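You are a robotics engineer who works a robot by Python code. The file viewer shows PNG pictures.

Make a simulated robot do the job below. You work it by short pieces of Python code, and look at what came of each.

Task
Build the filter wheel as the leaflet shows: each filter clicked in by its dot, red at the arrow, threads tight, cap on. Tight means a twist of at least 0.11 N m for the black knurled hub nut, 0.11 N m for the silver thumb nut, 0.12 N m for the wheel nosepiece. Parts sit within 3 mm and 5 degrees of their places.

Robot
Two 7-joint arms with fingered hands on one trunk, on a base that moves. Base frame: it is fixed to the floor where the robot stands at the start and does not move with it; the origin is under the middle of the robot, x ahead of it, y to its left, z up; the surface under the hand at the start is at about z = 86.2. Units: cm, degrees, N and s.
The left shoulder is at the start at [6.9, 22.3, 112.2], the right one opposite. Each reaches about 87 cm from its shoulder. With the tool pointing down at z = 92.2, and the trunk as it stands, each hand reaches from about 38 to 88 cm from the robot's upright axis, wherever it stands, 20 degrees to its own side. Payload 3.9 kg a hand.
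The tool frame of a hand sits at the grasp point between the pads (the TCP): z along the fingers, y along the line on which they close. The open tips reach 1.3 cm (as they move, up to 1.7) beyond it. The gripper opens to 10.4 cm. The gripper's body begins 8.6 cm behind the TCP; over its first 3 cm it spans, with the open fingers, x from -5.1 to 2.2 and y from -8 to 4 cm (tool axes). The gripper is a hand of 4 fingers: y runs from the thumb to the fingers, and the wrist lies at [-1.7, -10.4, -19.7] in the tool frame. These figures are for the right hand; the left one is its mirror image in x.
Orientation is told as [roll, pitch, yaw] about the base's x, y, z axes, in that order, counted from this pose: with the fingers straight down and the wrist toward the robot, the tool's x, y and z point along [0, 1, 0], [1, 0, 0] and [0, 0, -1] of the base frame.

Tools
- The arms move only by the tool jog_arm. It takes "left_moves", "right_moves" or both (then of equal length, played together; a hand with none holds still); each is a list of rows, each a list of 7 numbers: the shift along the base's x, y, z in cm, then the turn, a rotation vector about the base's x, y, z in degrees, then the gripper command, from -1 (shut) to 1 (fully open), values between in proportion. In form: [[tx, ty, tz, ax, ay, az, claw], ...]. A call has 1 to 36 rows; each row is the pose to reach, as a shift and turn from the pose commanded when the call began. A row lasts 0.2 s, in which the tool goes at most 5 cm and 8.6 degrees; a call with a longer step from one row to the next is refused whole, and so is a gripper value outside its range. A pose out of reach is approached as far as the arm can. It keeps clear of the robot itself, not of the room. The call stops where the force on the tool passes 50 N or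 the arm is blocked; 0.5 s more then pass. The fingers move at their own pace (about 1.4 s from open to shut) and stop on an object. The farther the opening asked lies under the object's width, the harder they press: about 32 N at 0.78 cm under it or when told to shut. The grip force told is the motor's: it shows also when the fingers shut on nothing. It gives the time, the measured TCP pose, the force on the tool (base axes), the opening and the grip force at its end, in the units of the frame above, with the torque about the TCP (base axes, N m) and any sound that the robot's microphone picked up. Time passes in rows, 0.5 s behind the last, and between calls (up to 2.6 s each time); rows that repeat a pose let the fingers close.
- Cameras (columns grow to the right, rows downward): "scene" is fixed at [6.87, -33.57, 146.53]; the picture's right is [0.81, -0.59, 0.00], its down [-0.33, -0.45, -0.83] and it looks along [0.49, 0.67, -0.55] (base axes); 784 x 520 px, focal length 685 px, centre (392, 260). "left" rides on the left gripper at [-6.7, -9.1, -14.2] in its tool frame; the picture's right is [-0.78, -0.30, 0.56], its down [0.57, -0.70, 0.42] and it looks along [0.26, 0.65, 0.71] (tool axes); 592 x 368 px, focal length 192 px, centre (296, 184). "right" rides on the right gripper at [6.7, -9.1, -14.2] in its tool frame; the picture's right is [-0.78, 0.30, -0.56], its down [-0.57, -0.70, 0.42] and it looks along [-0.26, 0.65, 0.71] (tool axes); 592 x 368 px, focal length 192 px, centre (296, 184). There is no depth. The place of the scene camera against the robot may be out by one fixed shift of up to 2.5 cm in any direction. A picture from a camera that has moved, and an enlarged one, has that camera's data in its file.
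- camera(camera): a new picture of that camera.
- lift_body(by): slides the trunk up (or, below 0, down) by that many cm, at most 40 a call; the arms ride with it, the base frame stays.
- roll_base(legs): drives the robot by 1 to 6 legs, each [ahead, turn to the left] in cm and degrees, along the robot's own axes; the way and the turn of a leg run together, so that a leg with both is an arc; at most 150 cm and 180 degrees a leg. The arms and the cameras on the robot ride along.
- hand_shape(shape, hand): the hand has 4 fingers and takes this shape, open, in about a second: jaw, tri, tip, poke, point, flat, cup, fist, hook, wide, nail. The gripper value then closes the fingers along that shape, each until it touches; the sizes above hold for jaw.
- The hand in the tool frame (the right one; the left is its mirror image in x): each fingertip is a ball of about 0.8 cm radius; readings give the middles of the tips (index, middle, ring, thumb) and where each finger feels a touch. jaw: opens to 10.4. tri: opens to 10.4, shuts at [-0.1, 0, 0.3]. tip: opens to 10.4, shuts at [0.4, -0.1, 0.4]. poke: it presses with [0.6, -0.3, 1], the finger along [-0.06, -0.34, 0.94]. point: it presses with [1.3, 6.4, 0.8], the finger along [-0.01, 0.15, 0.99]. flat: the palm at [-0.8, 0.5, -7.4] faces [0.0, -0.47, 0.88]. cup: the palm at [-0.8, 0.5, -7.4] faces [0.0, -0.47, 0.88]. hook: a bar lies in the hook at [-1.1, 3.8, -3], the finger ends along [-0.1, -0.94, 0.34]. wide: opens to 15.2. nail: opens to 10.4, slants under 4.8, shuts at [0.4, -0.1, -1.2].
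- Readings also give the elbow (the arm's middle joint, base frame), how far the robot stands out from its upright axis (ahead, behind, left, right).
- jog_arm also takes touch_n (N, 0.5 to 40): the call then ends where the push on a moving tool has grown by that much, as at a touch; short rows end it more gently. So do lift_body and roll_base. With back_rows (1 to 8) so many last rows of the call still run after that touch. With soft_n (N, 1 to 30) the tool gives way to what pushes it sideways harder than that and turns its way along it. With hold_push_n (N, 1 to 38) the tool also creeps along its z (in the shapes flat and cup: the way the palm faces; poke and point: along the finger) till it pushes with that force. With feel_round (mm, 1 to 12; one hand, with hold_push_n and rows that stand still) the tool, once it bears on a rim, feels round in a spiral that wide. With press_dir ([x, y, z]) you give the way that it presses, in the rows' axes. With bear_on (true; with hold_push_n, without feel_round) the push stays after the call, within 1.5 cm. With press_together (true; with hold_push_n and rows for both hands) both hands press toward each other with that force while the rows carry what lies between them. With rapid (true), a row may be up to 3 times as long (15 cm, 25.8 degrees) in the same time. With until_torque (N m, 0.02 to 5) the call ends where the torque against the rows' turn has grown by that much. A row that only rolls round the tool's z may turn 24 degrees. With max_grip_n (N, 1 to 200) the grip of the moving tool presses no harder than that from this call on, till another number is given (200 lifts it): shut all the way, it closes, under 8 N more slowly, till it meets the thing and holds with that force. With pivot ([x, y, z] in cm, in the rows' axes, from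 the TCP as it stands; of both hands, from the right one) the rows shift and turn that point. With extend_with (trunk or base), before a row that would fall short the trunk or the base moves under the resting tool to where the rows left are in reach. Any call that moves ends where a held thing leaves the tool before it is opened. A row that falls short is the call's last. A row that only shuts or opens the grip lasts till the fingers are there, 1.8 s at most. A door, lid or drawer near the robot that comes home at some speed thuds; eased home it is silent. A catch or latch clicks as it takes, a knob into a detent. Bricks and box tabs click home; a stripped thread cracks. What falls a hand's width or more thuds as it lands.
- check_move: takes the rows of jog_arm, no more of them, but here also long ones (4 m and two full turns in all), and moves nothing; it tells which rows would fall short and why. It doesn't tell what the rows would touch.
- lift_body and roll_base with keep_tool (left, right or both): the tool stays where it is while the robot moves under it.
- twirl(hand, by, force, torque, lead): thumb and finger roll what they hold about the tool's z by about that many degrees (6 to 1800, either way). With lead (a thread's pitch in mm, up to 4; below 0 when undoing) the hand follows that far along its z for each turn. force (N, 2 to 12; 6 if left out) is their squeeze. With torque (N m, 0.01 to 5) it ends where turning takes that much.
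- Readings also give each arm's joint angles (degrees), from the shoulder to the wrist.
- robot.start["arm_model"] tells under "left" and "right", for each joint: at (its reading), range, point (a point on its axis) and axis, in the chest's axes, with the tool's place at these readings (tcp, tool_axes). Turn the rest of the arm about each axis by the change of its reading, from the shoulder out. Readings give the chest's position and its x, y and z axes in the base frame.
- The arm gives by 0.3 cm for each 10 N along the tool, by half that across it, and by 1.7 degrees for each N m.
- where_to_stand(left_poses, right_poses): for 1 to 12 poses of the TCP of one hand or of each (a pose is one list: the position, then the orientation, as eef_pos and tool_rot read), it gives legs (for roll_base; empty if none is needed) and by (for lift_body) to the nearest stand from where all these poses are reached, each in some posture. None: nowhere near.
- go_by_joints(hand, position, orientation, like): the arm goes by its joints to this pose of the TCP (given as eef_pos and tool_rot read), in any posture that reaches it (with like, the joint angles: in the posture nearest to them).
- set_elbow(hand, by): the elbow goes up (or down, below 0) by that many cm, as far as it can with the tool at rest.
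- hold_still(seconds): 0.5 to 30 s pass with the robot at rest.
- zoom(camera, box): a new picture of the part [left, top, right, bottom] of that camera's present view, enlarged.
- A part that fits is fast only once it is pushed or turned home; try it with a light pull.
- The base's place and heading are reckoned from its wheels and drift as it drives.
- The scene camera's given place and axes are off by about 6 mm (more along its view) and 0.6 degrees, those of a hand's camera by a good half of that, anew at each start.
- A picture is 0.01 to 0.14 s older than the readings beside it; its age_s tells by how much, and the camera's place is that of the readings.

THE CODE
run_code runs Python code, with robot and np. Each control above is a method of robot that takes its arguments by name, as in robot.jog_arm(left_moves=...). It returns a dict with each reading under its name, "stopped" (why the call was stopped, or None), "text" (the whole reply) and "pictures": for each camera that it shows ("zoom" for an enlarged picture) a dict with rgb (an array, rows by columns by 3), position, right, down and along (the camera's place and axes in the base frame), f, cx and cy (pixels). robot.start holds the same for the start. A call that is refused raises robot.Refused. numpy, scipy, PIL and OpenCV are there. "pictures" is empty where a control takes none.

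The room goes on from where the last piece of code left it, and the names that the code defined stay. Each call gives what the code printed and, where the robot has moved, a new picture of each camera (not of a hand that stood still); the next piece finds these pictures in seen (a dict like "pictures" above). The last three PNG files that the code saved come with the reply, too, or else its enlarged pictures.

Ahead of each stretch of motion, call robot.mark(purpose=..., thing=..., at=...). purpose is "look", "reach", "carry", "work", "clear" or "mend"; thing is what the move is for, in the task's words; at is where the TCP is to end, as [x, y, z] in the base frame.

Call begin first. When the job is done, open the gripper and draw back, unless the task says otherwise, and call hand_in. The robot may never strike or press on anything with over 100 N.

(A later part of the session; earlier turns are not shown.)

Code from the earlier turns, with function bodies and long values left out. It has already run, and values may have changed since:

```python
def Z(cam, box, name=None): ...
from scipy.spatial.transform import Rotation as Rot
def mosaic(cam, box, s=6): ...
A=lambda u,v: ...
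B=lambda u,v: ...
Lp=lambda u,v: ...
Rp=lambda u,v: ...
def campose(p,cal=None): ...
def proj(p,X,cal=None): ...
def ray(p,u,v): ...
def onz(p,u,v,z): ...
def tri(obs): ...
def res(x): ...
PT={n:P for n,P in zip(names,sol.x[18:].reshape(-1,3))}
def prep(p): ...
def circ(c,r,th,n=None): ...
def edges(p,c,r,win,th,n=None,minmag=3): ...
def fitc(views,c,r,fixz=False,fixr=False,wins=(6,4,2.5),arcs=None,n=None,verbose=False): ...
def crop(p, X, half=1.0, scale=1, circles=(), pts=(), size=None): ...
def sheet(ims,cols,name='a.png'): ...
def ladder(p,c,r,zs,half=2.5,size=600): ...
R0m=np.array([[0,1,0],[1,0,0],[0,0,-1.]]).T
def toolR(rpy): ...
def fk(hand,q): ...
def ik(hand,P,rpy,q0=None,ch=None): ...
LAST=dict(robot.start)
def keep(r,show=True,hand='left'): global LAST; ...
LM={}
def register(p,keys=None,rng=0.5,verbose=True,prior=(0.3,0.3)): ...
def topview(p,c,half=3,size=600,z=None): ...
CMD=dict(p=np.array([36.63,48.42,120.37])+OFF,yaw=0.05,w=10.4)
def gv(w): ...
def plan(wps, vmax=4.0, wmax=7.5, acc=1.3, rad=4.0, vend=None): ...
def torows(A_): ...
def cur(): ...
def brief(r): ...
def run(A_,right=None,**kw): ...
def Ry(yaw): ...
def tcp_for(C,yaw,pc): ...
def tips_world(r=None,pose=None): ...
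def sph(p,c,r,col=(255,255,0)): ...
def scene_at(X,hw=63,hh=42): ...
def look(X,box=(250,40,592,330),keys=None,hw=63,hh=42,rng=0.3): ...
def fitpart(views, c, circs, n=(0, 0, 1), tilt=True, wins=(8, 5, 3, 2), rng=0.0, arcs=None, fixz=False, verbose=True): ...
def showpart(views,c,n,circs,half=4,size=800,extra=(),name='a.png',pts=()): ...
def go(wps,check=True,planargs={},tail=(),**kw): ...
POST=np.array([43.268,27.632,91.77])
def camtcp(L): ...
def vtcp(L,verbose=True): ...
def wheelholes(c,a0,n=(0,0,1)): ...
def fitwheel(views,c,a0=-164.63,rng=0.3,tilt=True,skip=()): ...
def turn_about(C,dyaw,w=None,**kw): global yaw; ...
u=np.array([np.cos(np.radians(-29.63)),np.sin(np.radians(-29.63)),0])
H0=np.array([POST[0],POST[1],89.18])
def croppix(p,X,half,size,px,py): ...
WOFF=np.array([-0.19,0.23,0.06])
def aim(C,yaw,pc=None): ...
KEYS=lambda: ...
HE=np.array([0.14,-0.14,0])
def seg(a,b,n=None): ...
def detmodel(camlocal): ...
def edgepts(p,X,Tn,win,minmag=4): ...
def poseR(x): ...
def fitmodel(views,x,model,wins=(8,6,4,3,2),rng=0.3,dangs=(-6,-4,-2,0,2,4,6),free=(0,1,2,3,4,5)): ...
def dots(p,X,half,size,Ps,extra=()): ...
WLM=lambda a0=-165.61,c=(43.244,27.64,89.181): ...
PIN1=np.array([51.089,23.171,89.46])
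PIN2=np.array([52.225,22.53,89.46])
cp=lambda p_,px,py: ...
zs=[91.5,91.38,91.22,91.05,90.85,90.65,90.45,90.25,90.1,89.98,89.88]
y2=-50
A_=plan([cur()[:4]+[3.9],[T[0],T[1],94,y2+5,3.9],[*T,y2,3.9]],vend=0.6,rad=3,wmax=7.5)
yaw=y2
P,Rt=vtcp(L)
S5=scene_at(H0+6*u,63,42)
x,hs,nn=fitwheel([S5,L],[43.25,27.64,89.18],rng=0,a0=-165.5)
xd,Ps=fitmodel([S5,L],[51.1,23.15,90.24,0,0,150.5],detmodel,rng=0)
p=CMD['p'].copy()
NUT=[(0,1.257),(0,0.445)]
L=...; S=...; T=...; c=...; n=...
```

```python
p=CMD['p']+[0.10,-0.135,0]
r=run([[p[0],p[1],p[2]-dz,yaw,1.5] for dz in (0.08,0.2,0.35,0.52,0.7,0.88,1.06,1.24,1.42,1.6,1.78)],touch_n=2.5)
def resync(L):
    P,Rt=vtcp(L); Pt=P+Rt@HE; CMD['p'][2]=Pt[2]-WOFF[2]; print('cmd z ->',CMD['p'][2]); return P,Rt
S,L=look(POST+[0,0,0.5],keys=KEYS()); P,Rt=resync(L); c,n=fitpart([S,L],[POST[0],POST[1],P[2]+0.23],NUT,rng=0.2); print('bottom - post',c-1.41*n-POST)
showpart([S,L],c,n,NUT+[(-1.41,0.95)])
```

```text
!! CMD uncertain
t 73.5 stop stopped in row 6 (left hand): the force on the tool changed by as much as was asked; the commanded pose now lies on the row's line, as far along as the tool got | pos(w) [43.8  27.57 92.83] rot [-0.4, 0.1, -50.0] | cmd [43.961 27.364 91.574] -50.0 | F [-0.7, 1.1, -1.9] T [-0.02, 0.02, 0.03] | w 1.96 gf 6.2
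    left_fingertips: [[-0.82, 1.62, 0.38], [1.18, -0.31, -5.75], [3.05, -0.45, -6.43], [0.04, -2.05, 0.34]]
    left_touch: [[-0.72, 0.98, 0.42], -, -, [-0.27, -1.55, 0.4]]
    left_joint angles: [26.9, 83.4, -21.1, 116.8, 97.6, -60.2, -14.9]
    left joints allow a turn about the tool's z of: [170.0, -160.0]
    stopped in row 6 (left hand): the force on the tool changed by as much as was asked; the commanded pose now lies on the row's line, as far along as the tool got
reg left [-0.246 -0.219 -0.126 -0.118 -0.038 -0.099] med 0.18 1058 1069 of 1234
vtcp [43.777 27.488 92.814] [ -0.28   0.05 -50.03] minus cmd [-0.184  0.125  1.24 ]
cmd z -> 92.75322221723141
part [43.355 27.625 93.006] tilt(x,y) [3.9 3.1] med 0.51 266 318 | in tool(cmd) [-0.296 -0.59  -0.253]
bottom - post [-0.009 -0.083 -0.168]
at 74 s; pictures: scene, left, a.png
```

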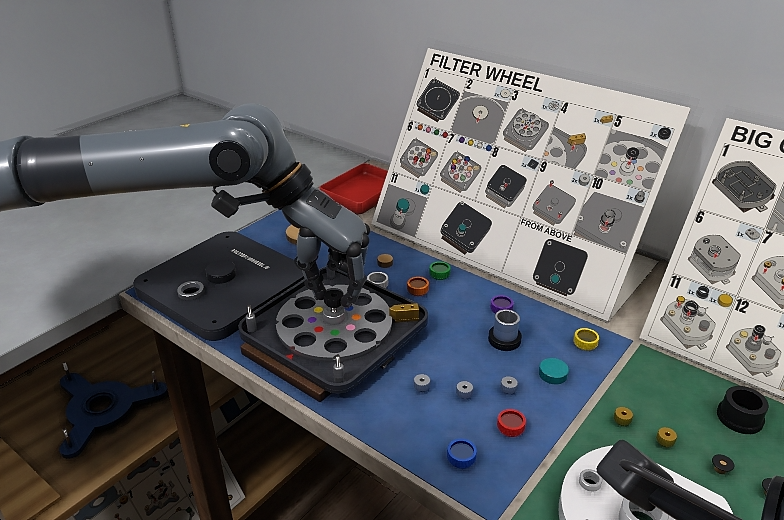

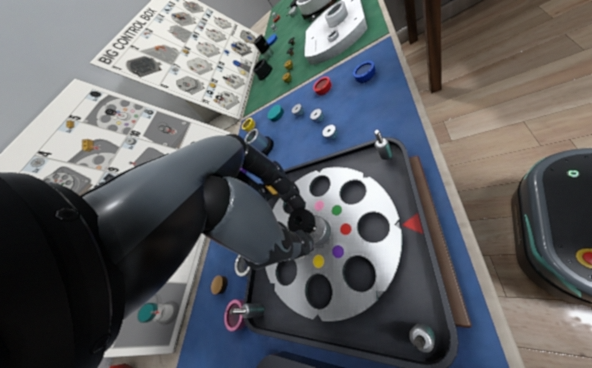

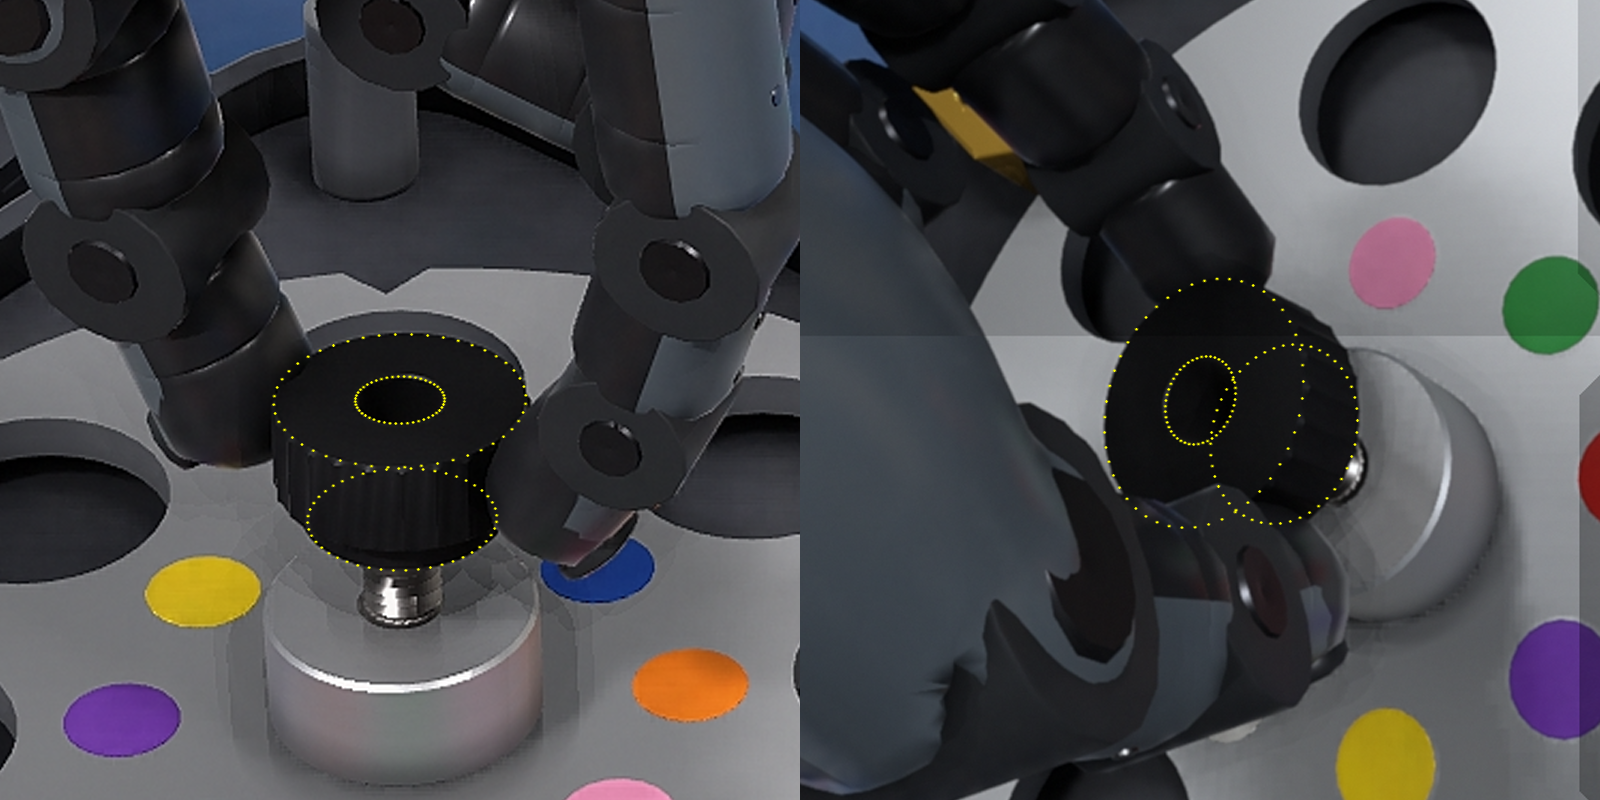

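```python
robot.mark(purpose='work',thing='hub nut',at=[43.9,27.4,91.7])
p=CMD['p']+[-0.075,0.03,0]
r=run([[*p,yaw,1.5]]*5,hold_push_n=2)
S,L=look(POST+[0,0,0.5],keys=KEYS()); P,Rt=resync(L); c,n=fitpart([S,L],[POST[0],POST[1],P[2]+0.23],NUT,rng=0.2); print('bottom - post',c-1.41*n-POST)
showpart([S,L],c,n,NUT+[(-1.41,0.95)])
```

```text
!! CMD uncertain
t 75.0 stop None | pos(w) [43.78 27.62 92.53] rot [-0.4, 0.0, -50.0] | cmd [43.886 27.394 92.753] -50.0 | F [-0.3, 0.2, -0.3] T [0.05, 0.0, 0.0] | w 2.07 gf 6.0
    left_mean force: [-0.23, 0.2, -0.13]
    left_fingertips: [[-0.82, 1.62, 0.38], [1.18, -0.31, -5.75], [3.05, -0.45, -6.43], [0.04, -2.05, 0.34]]
    left_touch: [[-0.7, 1.09, 0.34], -, -, [-0.22, -1.34, 0.33]]
    left_joint angles: [26.4, 83.4, -21.2, 116.9, 97.4, -59.8, -15.1]
    left joints allow a turn about the tool's z of: [170.0, -160.0]
reg left [-0.237 -0.133 -0.073  0.013 -0.113 -0.145] med 0.19 1037 1052 of 1206
vtcp [43.725 27.491 92.464] [ -0.26   0.02 -50.04] minus cmd [-0.161  0.097 -0.289]
cmd z -> 92.40341116435219
part [43.294 27.605 92.67 ] tilt(x,y) [1.7 1.8] med 0.57 248 313 | in tool(cmd) [-0.317 -0.543 -0.267]
bottom - post [-0.016 -0.07  -0.509]
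at 75 s; pictures: scene, left, a.png
```

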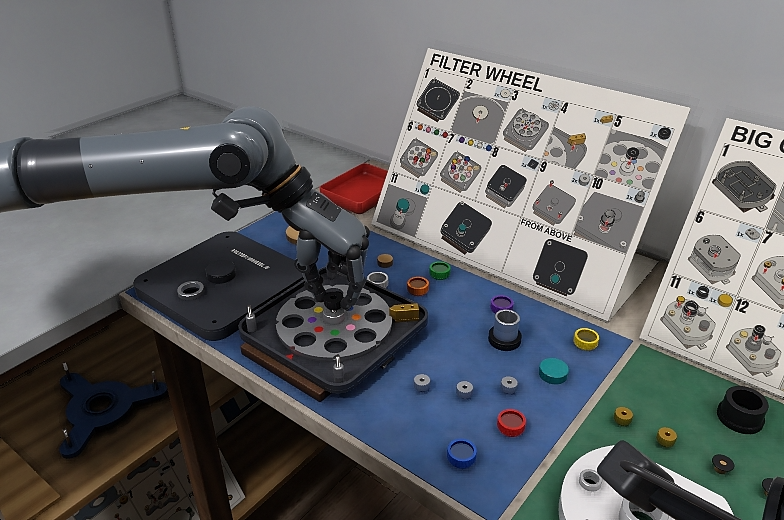

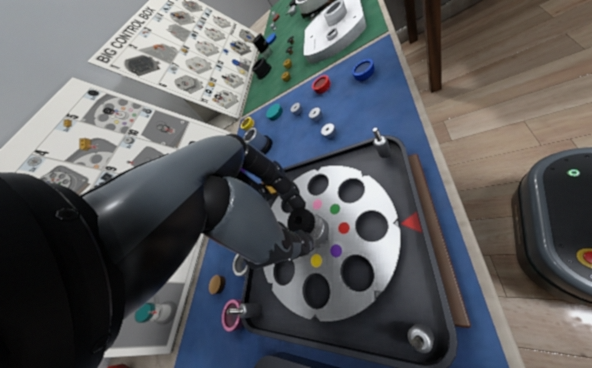

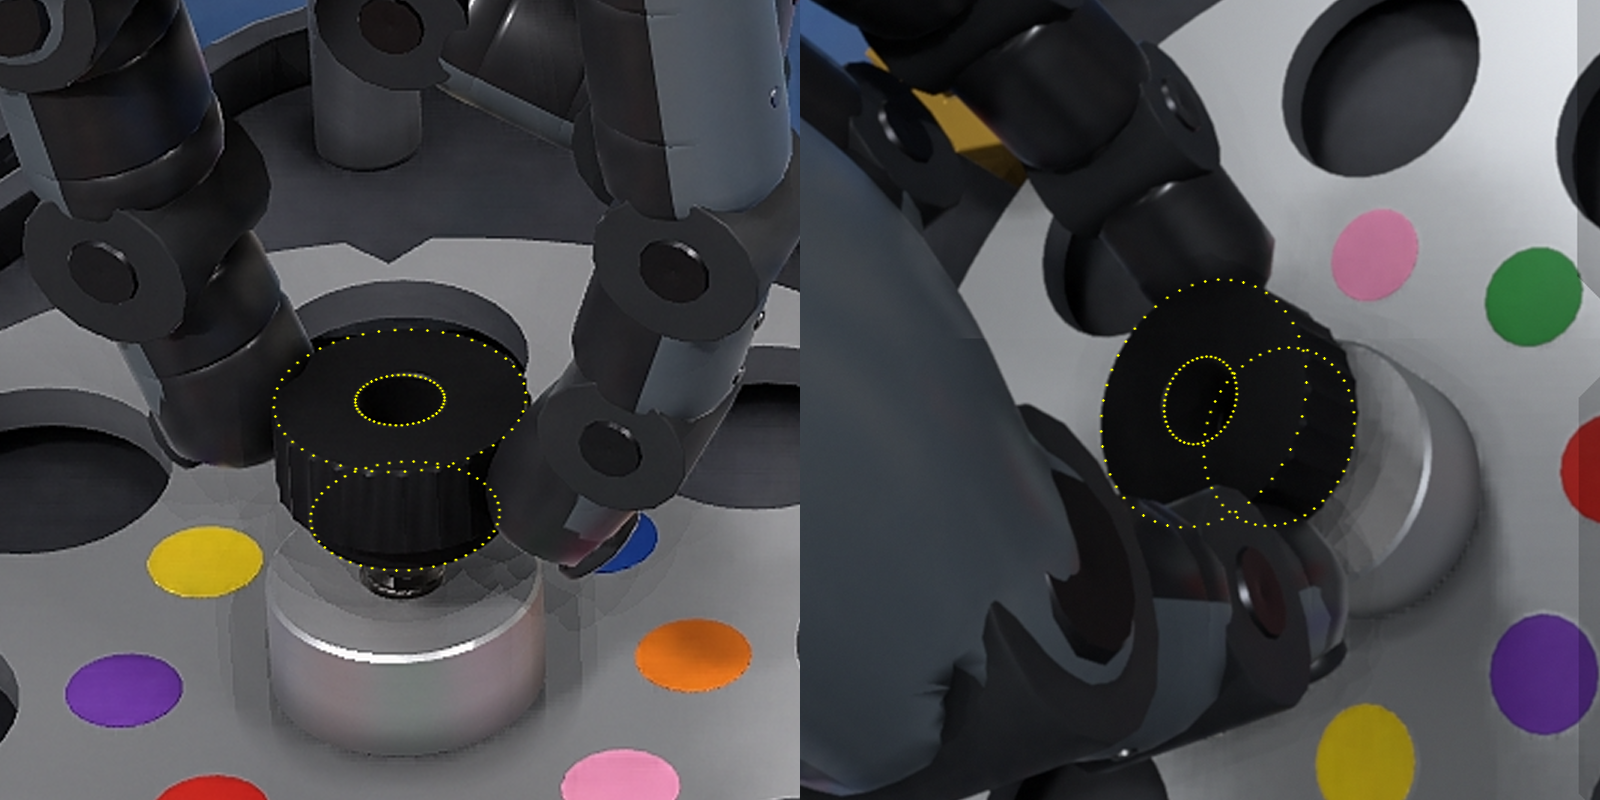

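```python
p=CMD['p']+[-0.01,0.025,0]
r=run([[p[0],p[1],p[2]-dz,yaw,1.5] for dz in (0.12,0.26,0.4,0.54,0.68,0.82,0.96)],touch_n=3.5)
S,L=look(POST+[0,0,0.5],keys=KEYS()); P,Rt=resync(L); c,n=fitpart([S,L],[POST[0],POST[1],P[2]+0.23],NUT,rng=0.2); print('bottom - post',c-1.41*n-POST)
showpart([S,L],c,n,NUT+[(-1.41,0.95)])
```

```text
!! CMD uncertain
t 77.0 stop stopped in row 7 (left hand): the force on the tool changed by as much as was asked; the commanded pose now lies on the row's line, as far along as the tool got | pos(w) [43.8  27.65 92.07] rot [-0.3, 0.0, -50.0] | cmd [43.876 27.419 91.443] -50.0 | F [-0.1, 0.7, 1.2] T [-0.04, -0.03, 0.02] | w 2.21 gf 6.0
    left_fingertips: [[-0.82, 1.62, 0.38], [1.18, -0.31, -5.75], [3.05, -0.45, -6.43], [-0.01, -2.08, 0.17]]
    left_touch: [[-0.73, 0.97, 0.45], -, -, [-0.02, -1.43, 0.31]]
    left_joint angles: [26.0, 83.2, -21.4, 117.0, 96.9, -59.3, -15.2]
    left joints allow a turn about the tool's z of: [170.0, -160.0]
    stopped in row 7 (left hand): the force on the tool changed by as much as was asked; the commanded pose now lies on the row's line, as far along as the tool got
reg left [-0.212 -0.175 -0.172 -0.109 -0.028 -0.078] med 0.19 1042 1060 of 1206
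vtcp [43.667 27.481 92.022] [ -0.26  -0.03 -50.04] minus cmd [-0.209  0.062  0.579]
cmd z -> 91.96174989938831
part [43.251 27.624 92.315] tilt(x,y) [ 0.7 -0.1] med 0.42 281 332 | in tool(cmd) [-0.347 -0.559 -0.353]
bottom - post [-0.034 -0.007 -0.865]
at 77 s; pictures: scene, left, a.png
```

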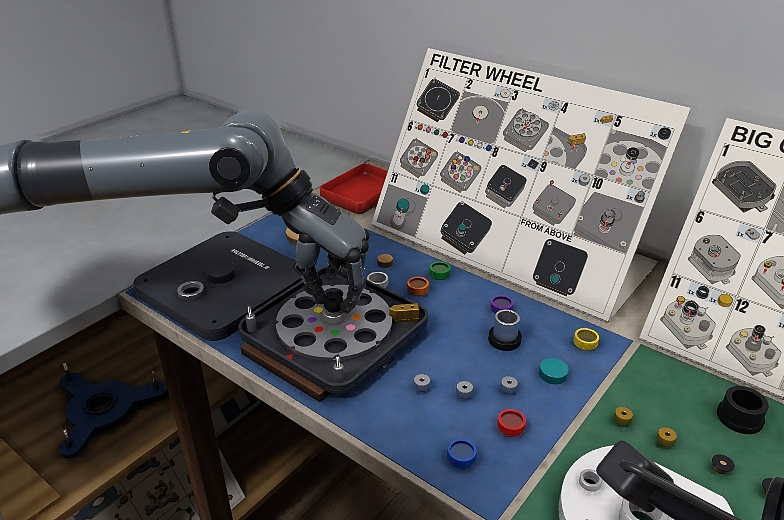

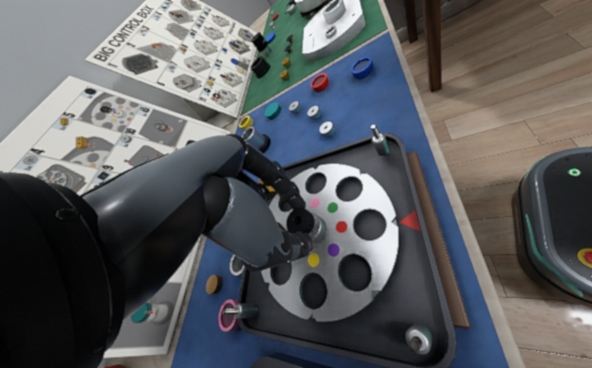

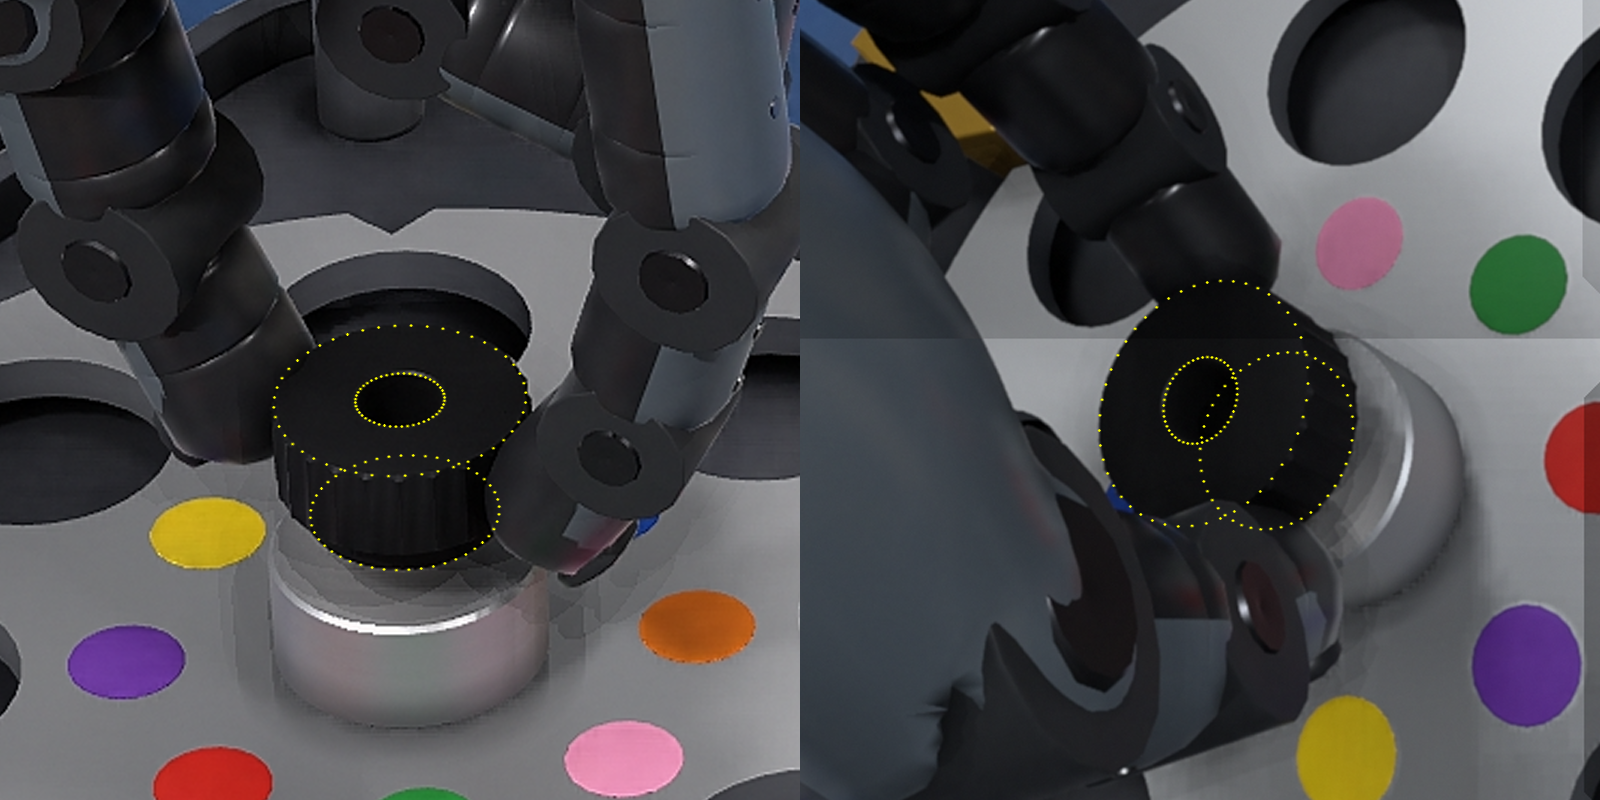

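```python
z0=c[2]
r=keep(robot.twirl(hand='left',by=180,force=6,torque=0.15,lead=1.5),False); brief(r)
S,L=look(POST+[0,0,0.5],keys=KEYS()); P,Rt=resync(L); c,n=fitpart([S,L],[POST[0],POST[1],92.22],NUT,rng=0.12); print('sank',z0-c[2])
showpart([S,L],c,n,NUT+[(-1.41,0.95)])
```

```text
t 96.6 stop the arm has no room for the strokes | pos(w) [43.3  27.19 91.96] rot [0.4, -0.5, 136.5] | cmd [43.876 27.419 91.962] -50.0 | F [1.9, 0.2, 0.7] T [0.03, -0.02, 0.03] | w 2.2 gf 5.6
    left_fingertips: [[-0.81, 1.82, 0.45], [1.14, -0.17, -5.73], [3.05, -0.45, -6.43], [-0.04, -1.79, 0.35]]
    left_touch: [[-0.74, 1.34, 0.39], -, -, [-0.01, -1.18, 0.32]]
    left_joint angles: [88.6, 61.5, -87.4, 96.0, 105.1, -115.3, -172.4]
    fingers rolled: 150.0
    strokes: 5
    stopped: the arm has no room for the strokes
reg left [-0.223  0.12  -0.15   0.123  0.044 -0.075] med 0.25 1218 1276 of 1433
vtcp [43.183 27.634 91.952] [  0.45  -0.49 136.43] minus cmd [-0.693  0.215 -0.01 ]
cmd z -> 91.89158919558686
part [43.267 27.63  92.258] tilt(x,y) [-0.5  0.1] med 0.34 171 198 | in tool(cmd) [-0.331 -0.554 -0.367]
sank 0.05678370838593594
at 97 s; pictures: scene, left, a.png
```

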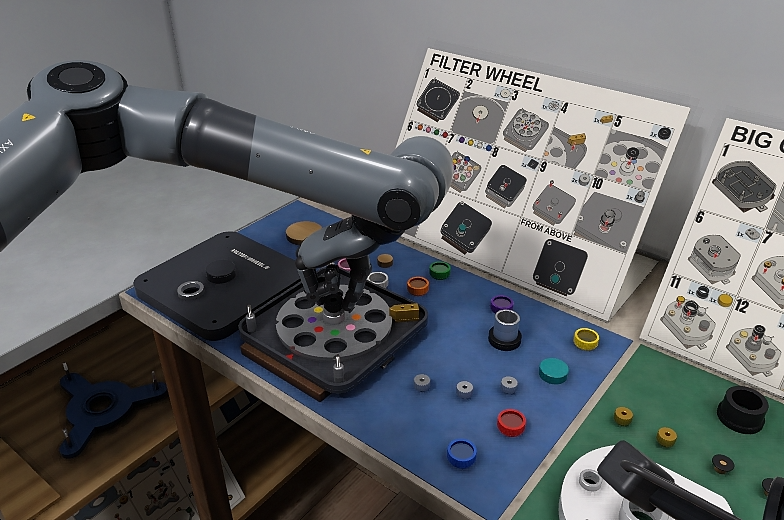

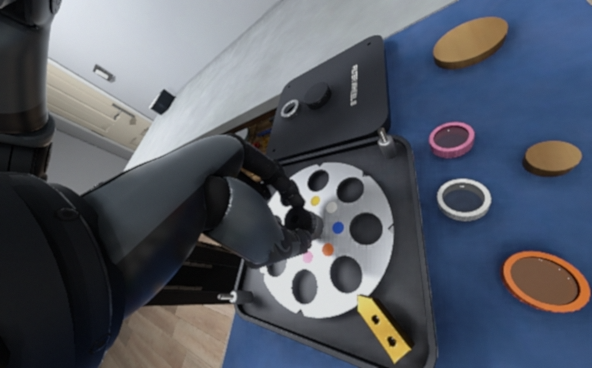

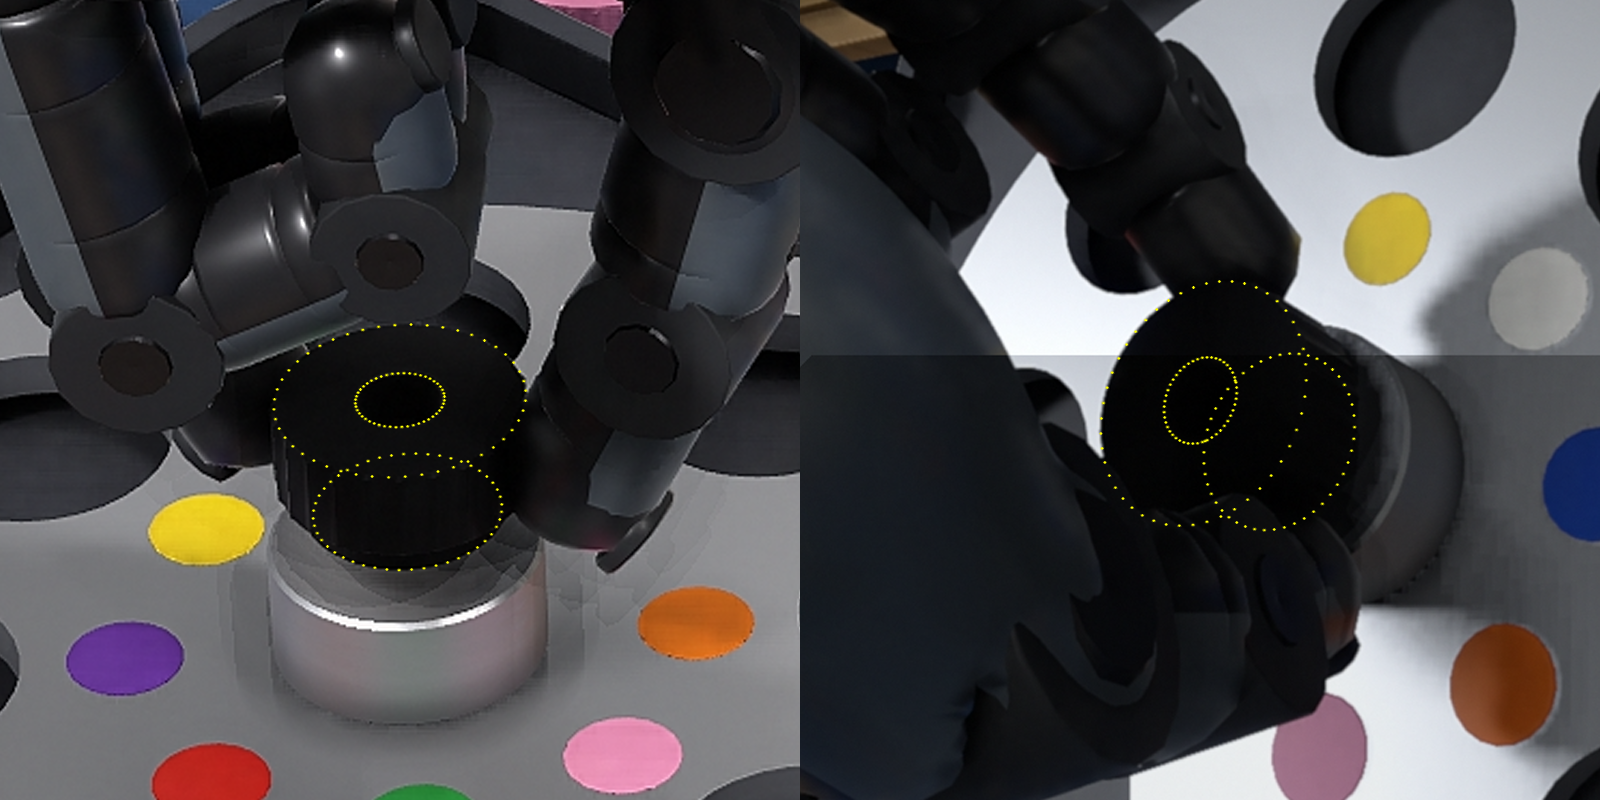

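```python
HE=np.array([0.17,-0.135,0])
def resync_all(L,yaw_near):
    P,Rt=vtcp(L,False); Pt=P+Rt@HE; CMD['p']=Pt-WOFF
    y=Rot.from_matrix(Rt@R0m.T).as_euler('xyz',degrees=True)[2]; y+=360*round((yaw_near-y)/360); CMD['yaw']=y+0.1; print('cmd ->',CMD['p'],round(CMD['yaw'],2)); return P,Rt
P,Rt=resync_all(L,-223); yaw=CMD['yaw']
AX=np.array([43.267,27.63])
def arcrows(AX,y1,w,pc,step=15,dz=0.0,ramp=True):
    y0=CMD['yaw']; p0=CMD['p'].copy(); D=abs(y1-y0)
    for n in range(1,100):
        k=np.arange(n); v=np.minimum(np.minimum((k+0.8)*step/2.5,(n-k-0.3)*step/2.5),step) if ramp else np.full(n,step)
        if v.sum()>=D: break
    f=np.cumsum(v)/v.sum(); e0=p0-aim([AX[0],AX[1],0],y0,pc); out=[]
    for a in f:
        y=y0+(y1-y0)*a; T=aim([AX[0],AX[1],0],y,pc)+e0*max(0,1-3*a); T[2]=p0[2]+dz*a; out.append([*T,y,w])
    return out
PCN=np.array([-0.40,-0.12,0])
for y1 in (0,30,60):
    A_=arcrows(AX,y1,3.8,PCN,step=18); print(y1,len(A_),robot.check_move(left_moves=torows(np.array(A_)))['text'].split('\n')[0])
q=np.array(LAST['left_joint angles'])
for y in range(-220,101,20):
    q,e,mg,el=ik('left',np.array([43.5,27.6,92]),[0,0,y],q); print(y,q.round(0),round(e,2),round(mg),el.round(0))
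```

```text
cmd -> [43.354 27.187 91.892] -223.47
0 15 every row is in reach
30 17 every row is in reach
60 18 every row is in reach
-220 [  98.   60. -101.   94.  112. -108. -172.] 0.01 0 [ 22.  38. 122.]
-200 [ 100.   58. -105.   86.  124. -106. -160.] 0.0 9 [ 23.  37. 123.]
-180 [  97.   60. -101.   81.  131. -106. -145.] 0.0 9 [ 22.  38. 122.]
-160 [  91.   63.  -93.   79.  134. -103. -128.] 0.0 12 [ 21.  40. 120.]
-140 [  82.   69.  -80.   81.  134.  -98. -110.] 0.0 17 [ 19.  42. 118.]
-120 [ 68.  73. -62.  87. 130. -91. -91.] 0.0 24 [ 16.  45. 115.]
-100 [ 51.  76. -43.  95. 122. -84. -71.] 0.0 31 [ 13.  47. 112.]
-80 [ 36.  77. -27. 105. 112. -75. -50.] 0.0 39 [ 10.  49. 109.]
-60 [ 25.  79. -18. 114. 101. -66. -27.] 0.0 30 [  7.  50. 108.]
-40 [ 18.  80. -15. 122.  84. -59.  -0.] 0.0 22 [  5.  50. 108.]
-20 [ 14.  77. -14. 128.  64. -64.  27.] 0.0 16 [  4.  50. 106.]
0 [ 17.  76. -20. 131.  49. -72.  53.] 0.0 13 [  5.  50. 106.]
20 [ 30.  80. -36. 133.  45. -81.  79.] 0.0 11 [  7.  50. 109.]
40 [ 65.  86. -73. 133.  51. -85. 107.] 0.0 11 [ 11.  48. 117.]
60 [ 91.  80. -98. 129.  63. -91. 129.] 0.0 15 [ 15.  45. 121.]
80 [ 103.   72. -109.  122.   78.  -94.  147.] 0.0 21 [ 18.  42. 124.]
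100 [ 111.   64. -117.  113.   95.  -94.  160.] 0.0 12 [ 20.  38. 127.]
at 97 s; pictures: scene
```

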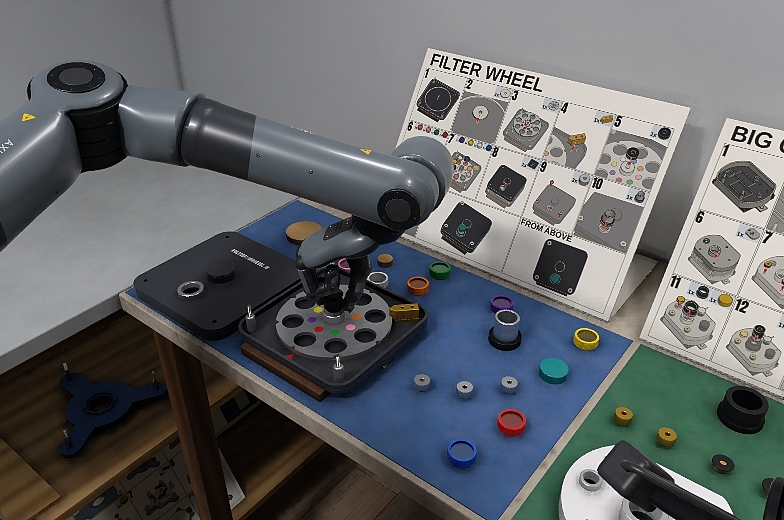

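```python
robot.mark(purpose='work',thing='hub nut',at=[43.3,27.9,91.9])
A_=[[*CMD['p'],yaw,3.8]]+arcrows(AX,15,3.8,PCN,step=18,dz=0.06)
try: r=run(A_)
except robot.Refused as e:
    print('refused',e); r=run(A_,rapid=True)
yaw=CMD['yaw']
S,L=look(POST+[0,0,0.5],keys=KEYS()); P,Rt=vtcp(L); print('true-cmd-WOFF',P+Rt@HE-CMD['p']-WOFF); c,n=fitpart([S,L],[POST[0],POST[1],92.25],NUT,rng=0.12); print('nut in true tool',Rt.T@(c-P)-HE)
showpart([S,L],c,n,NUT+[(-1.41,0.95)],size=600)
```

```text
t 101.2 stop None | pos(w) [43.28 27.81 92.  ] rot [0.5, -0.7, 14.6] | cmd [43.469 27.817 91.952] 15.0 | F [0.1, 0.0, 0.4] T [-0.01, 0.0, 0.04] | w 3.75 gf 0.1
    left_fingertips: [[-0.81, 2.62, 0.43], [1.1, -0.3, -4.59], [2.95, -0.72, -5.41], [-0.05, -2.77, 0.34]]
    left_joint angles: [93.0, 97.1, -106.5, 135.2, 49.2, -58.1, 87.8]
    left joints allow a turn about the tool's z of: [230.0, -100.0]
reg left [-0.13  -0.108 -0.118 -0.103 -0.013 -0.531] med 0.17 1208 1241 of 1622
vtcp [43.464 27.952 92.008] [ 0.42 -0.67 14.15] minus cmd [-0.006  0.134  0.056]
true-cmd-WOFF [ 0.012  0.036 -0.004]
part [43.258 27.61  92.271] tilt(x,y) [0.5 0.5] med 0.51 315 365 | in tool(cmd) [-0.146 -0.258 -0.319]
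nut in true tool [-0.449 -0.145 -0.269]
at 101 s; pictures: scene, left, a.png
```

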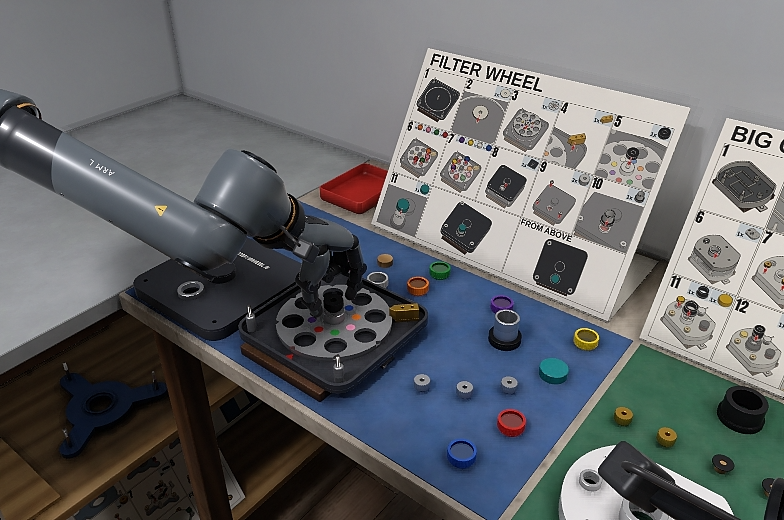

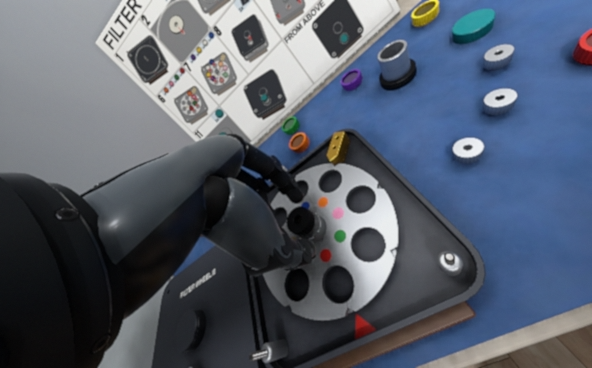

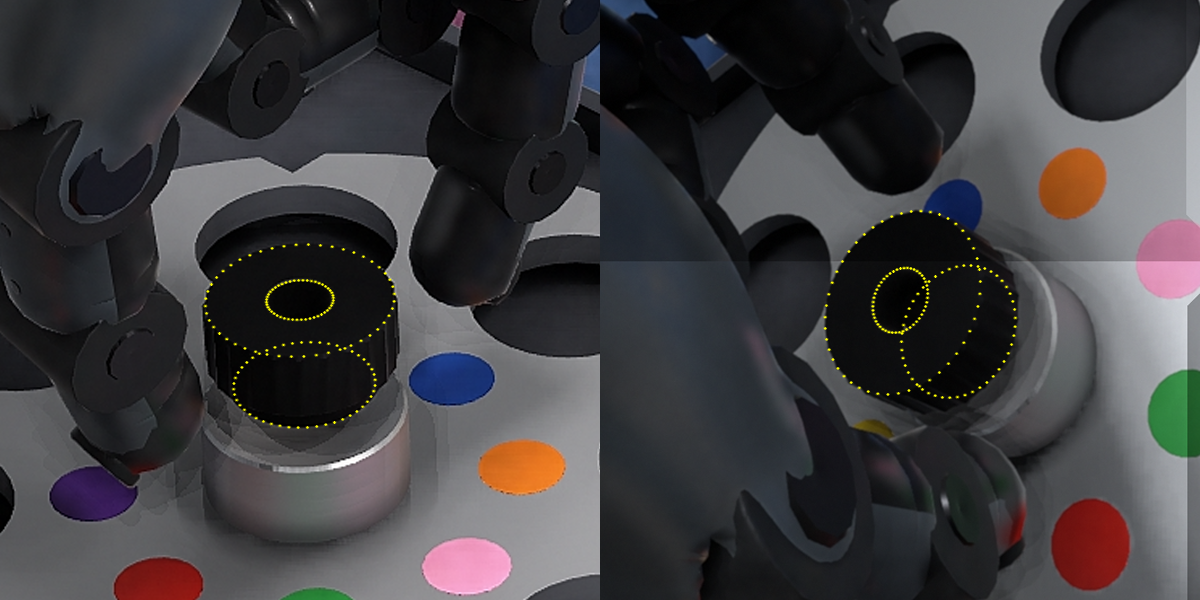

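```python
def fixtilt(droll,dpitch,w,**kw):
    v=Rot.from_euler('z',CMD['yaw'],degrees=True).apply([droll,dpitch,0])
    r=keep(robot.jog_arm(left_moves=[[0,0,0,float(v[0]),float(v[1]),0,gv(w)]],**kw),False); CMD['w']=w; return r
CMD['yaw']-=0.4
A_=arcrows(AX,-185,1.5,PCN,step=15,dz=-0.125*200/360)
c_=robot.check_move(left_moves=torows(np.array(A_)))['text'].split('\n')[0]; print(c_)
if c_.startswith('every'):
    r=fixtilt(-0.65,0.55,3.0,max_grip_n=6)
    r=run([[*CMD['p'],CMD['yaw'],1.5]]+A_,until_torque=0.09); yaw=CMD['yaw']
    S,L=look(POST+[0,0,0.5],keys=KEYS()); P,Rt=vtcp(L); print('true-cmd-WOFF',P+Rt@HE-CMD['p']-WOFF); c,n=fitpart([S,L],[POST[0],POST[1],92.19],NUT,rng=0.12); print('nut in true tool',Rt.T@(c-P)-HE)
    showpart([S,L],c,n,NUT+[(-1.41,0.95)],size=600)
```

```text
every row is in reach
t 106.1 stop None | pos(w) [43.13 26.96 92.06] rot [0.1, 0.4, 175.1] | cmd [43.303 27.012 91.882] -185.0 | F [1.5, -0.1, 0.3] T [0.01, 0.0, 0.01] | w 2.15 gf 5.7
    left_fingertips: [[-0.87, 1.69, 0.54], [1.03, -0.32, -5.74], [3.0, -0.49, -6.45], [-0.01, -2.01, 0.31]]
    left_touch: [[-0.66, 1.07, 0.43], -, -, [-0.12, -1.41, 0.29]]
    left_joint angles: [89.6, 61.0, -88.2, 83.6, 123.7, -110.9, -144.0]
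    left joints allow a turn about the tool's z of: [40.0, -300.0]
reg left [-0.125  0.142 -0.002 -0.019  0.229  0.207] med 0.27 878 928 of 1086
vtcp [42.976 27.36  91.991] [  0.15   0.03 175.32] minus cmd [-0.326  0.348  0.108]
true-cmd-WOFF [-0.015 -0.063  0.049]
part [43.264 27.645 92.205] tilt(x,y) [-0.6 -0.3] med 0.47 158 197 | in tool(cmd) [-0.627  0.093 -0.322]
nut in true tool [-0.477 -0.129 -0.215]
at 106 s; pictures: scene, left, a.png
```

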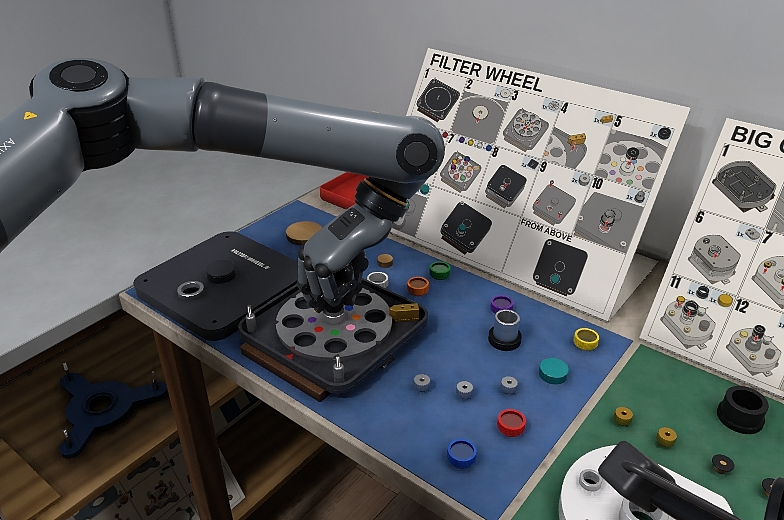

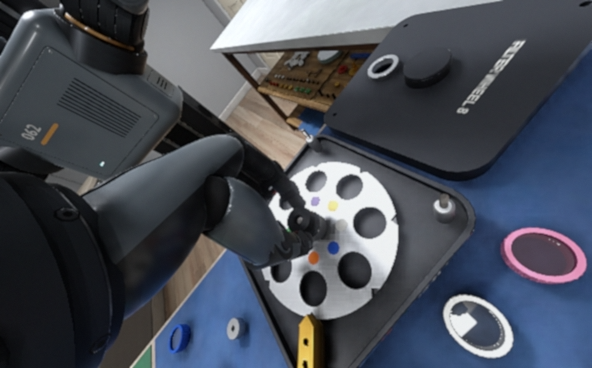

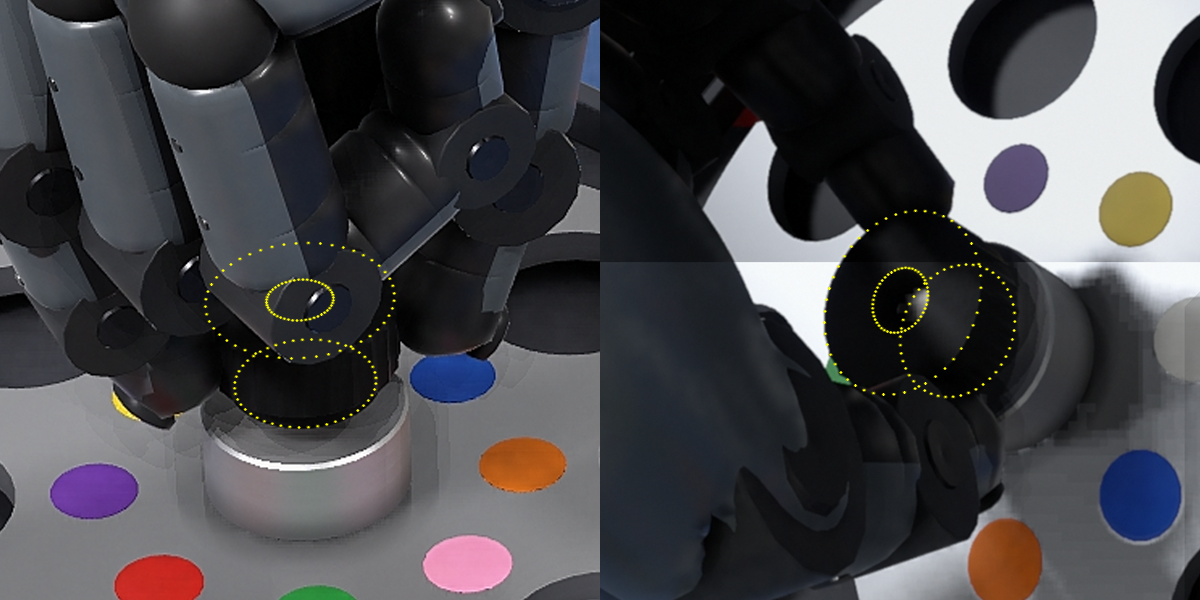

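```python
def okrows(A_):
    t=robot.check_move(left_moves=torows(np.array(A_,float)))['text'].split('\n')[0]
    if not t.startswith('every'): print('CHECK',t)
    return t.startswith('every')
def short(r,tag=''):
    print(tag,'t',r['time_s'],'| stop',r['stopped'],'| rot',r['left_tool_rot'],'F',r['left_ft_force'],'T',r['left_torque'],'w',r['left_gripper_width'],'gf',r['left_gripper_force'],'q',r['left_joint angles'],[l for l in r['text'].split('\n') if 'sound' in l or 'heard' in l])
def runq(A_,tag='',**kw):
    A_=np.array(A_,float); r=keep(robot.jog_arm(left_moves=torows(A_),**kw),False)
    CMD['p']=A_[-1,:3].copy(); CMD['yaw']=float(A_[-1,3]); CMD['w']=float(A_[-1,4]); short(r,tag); return r
def rewind(AX,y0,wopen,pc):
    A_=[[*CMD['p'],CMD['yaw'],wopen]]+arcrows(AX,y0,wopen,pc,step=20)
    assert okrows(A_); return runq(A_,'back')
def stroke(AX,y1,wshut,pc,pitch,grip=6,tq=0.08,step=16):
    A_=[[*CMD['p'],CMD['yaw'],wshut]]+arcrows(AX,y1,wshut,pc,step=step,dz=-pitch*(CMD['yaw']-y1)/360)
    assert okrows(A_); return runq(A_,'turn',until_torque=tq,max_grip_n=grip)
for i in range(3):
    r=rewind(AX,55,3.6,PCN)
    r=stroke(AX,-190,1.5,PCN,0.125)
    if r['stopped']: break
yaw=CMD['yaw']
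S,L=look(POST+[0,0,0.5],keys=KEYS()); P,Rt=vtcp(L); print('true-cmd-WOFF',P+Rt@HE-CMD['p']-WOFF); c,n=fitpart([S,L],[POST[0],POST[1],91.95],NUT,rng=0.08); print('nut in true tool',Rt.T@(c-P)-HE)
showpart([S,L],c,n,NUT+[(-1.41,0.95)],size=600)
```

```text
back t 110.4 | stop None | rot [-0.4, 0.2, 55.1] F [-0.6, 0.0, 0.0] T [0.01, -0.03, 0.0] w 3.44 gf 0.1 q [96.7, 83.3, -105.0, 130.9, 61.8, -85.6, 125.9] []
turn t 115.3 | stop None | rot [-0.1, 0.1, 170.2] F [-0.1, 1.6, 2.3] T [0.05, -0.02, 0.04] w 1.94 gf 6.4 q [91.0, 60.5, -90.4, 84.6, 122.6, -111.0, -148.1] []
back t 120.2 | stop None | rot [-0.3, 0.1, 55.5] F [-0.6, 1.5, 0.2] T [-0.03, -0.02, -0.02] w 3.44 gf 0.0 q [99.6, 83.1, -108.1, 130.7, 62.6, -84.7, 126.3] []
turn t 124.7 | stop None | rot [0.0, 0.1, 170.4] F [-2.1, 2.5, 0.2] T [-0.01, 0.01, 0.05] w 2.11 gf 5.8 q [91.8, 60.2, -91.8, 84.4, 123.2, -110.3, -148.4] []
back t 129.5 | stop None | rot [-0.2, 0.0, 55.1] F [0.2, -0.6, -0.2] T [0.01, 0.01, 0.03] w 3.34 gf 0.0 q [100.8, 82.8, -109.6, 130.7, 62.5, -84.2, 126.5] []
turn t 134.1 | stop None | rot [-0.2, 0.3, 170.3] F [1.0, 0.8, -0.5] T [0.01, 0.0, 0.06] w 2.19 gf 6.1 q [92.5, 60.5, -93.0, 84.8, 123.3, -109.6, -148.7] []
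reg left [-0.283  0.298 -0.172 -0.251  0.131  0.619] med 0.31 906 968 of 1143
vtcp [42.91  27.502 91.675] [  0.07   0.13 170.97] minus cmd [-0.359  0.475  0.048]
true-cmd-WOFF [-0.063  0.056 -0.011]
part [43.184 27.579 91.817] tilt(x,y) [0.3 0.1] med 0.4 175 243 | in tool(cmd) [-0.529  0.18  -0.189]
nut in true tool [-0.288 -0.124 -0.141]
at 134 s; pictures: scene, left, a.png
```

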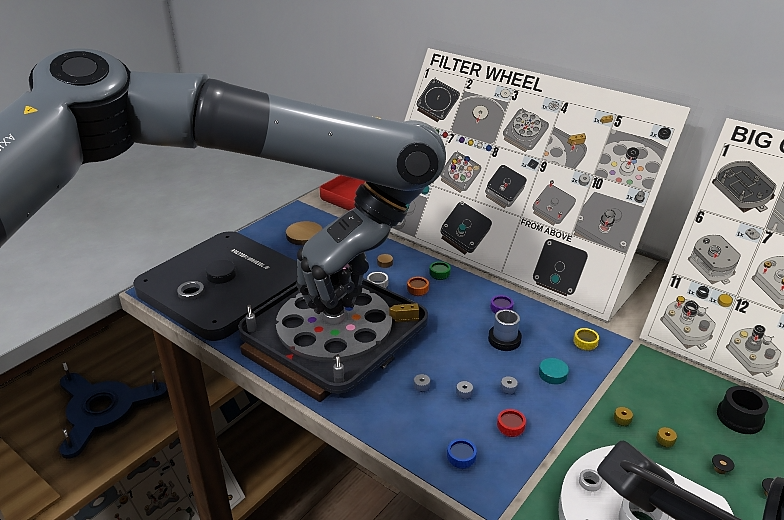

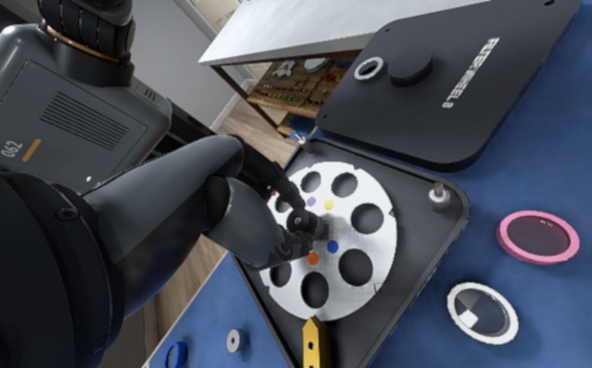

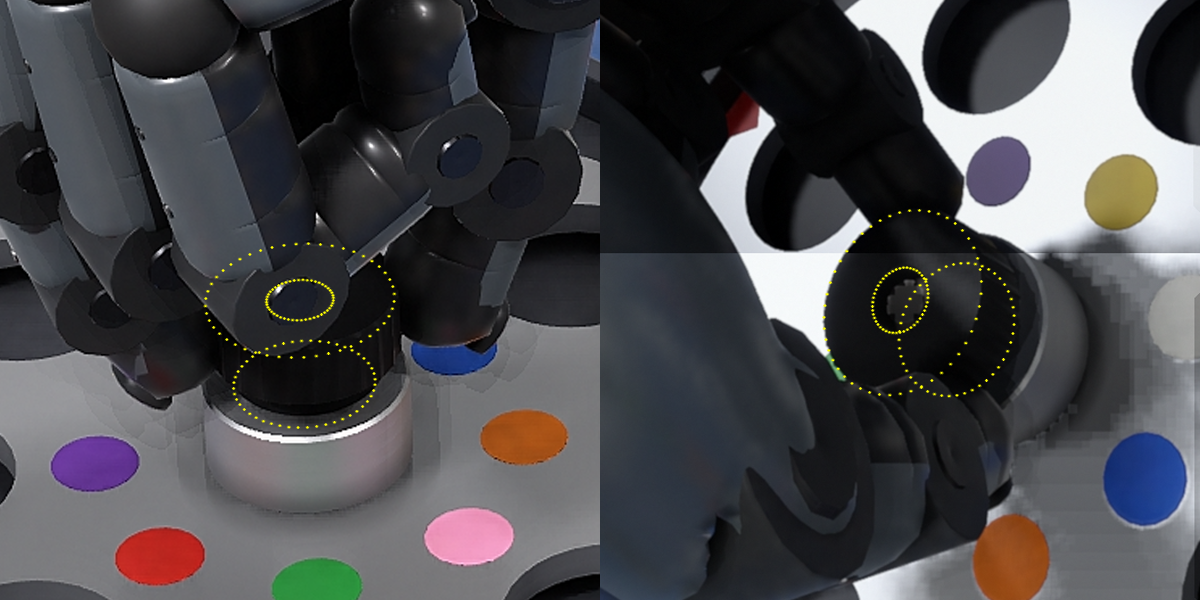

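```python
r=rewind(AX,40,3.6,PCN); yaw=CMD['yaw']
S,L=look(POST+[0,0,-1.5],keys=[k for k in KEYS() if k!='wheel'],hw=110,hh=75); P,Rt=vtcp(L); print('true-cmd-WOFF',P+Rt@HE-CMD['p']-WOFF)
c,n=fitpart([S,L],[POST[0],POST[1],91.95],NUT,rng=0.08); x,hs,nn=fitwheel([S,L],[43.25,27.64,89.18],rng=0,a0=-165.6)
sheet([crop(S,[43.27,27.6,89.5],13,size=900,circles=[(c,1.257),(PT['s_nl'],.25),(PT['s_nr'],.25),(PT['s_fl'],.25)]),crop(L,c,5,size=900,circles=[(c,1.257)])],2)
```

```text
back t 138.5 | stop None | rot [-0.3, 0.0, 40.4] F [-0.5, 0.3, 0.2] T [0.03, 0.04, 0.01] w 3.51 gf 0.0 q [102.0, 88.1, -113.9, 133.4, 55.0, -74.1, 114.0] []
reg left [-0.039 -0.181 -0.07  -0.018  0.058 -0.33 ] med 0.18 801 815 of 905
vtcp [43.279 28.084 91.682] [-0.12  0.03 40.13] minus cmd [-0.013  0.3    0.054]
true-cmd-WOFF [-0.036  0.113 -0.006]
part [43.264 27.574 91.978] tilt(x,y) [ 0.6 -0.1] med 0.44 264 343 | in tool(cmd) [-0.143 -0.156 -0.351]
wheel [43.245 27.641 89.181] tilt [-0.  0.] angle -165.65 med 0.21 1182 1210 | in tool(cmd) [-0.079 -0.128  2.447]
at 139 s; pictures: scene, left, a.png
```

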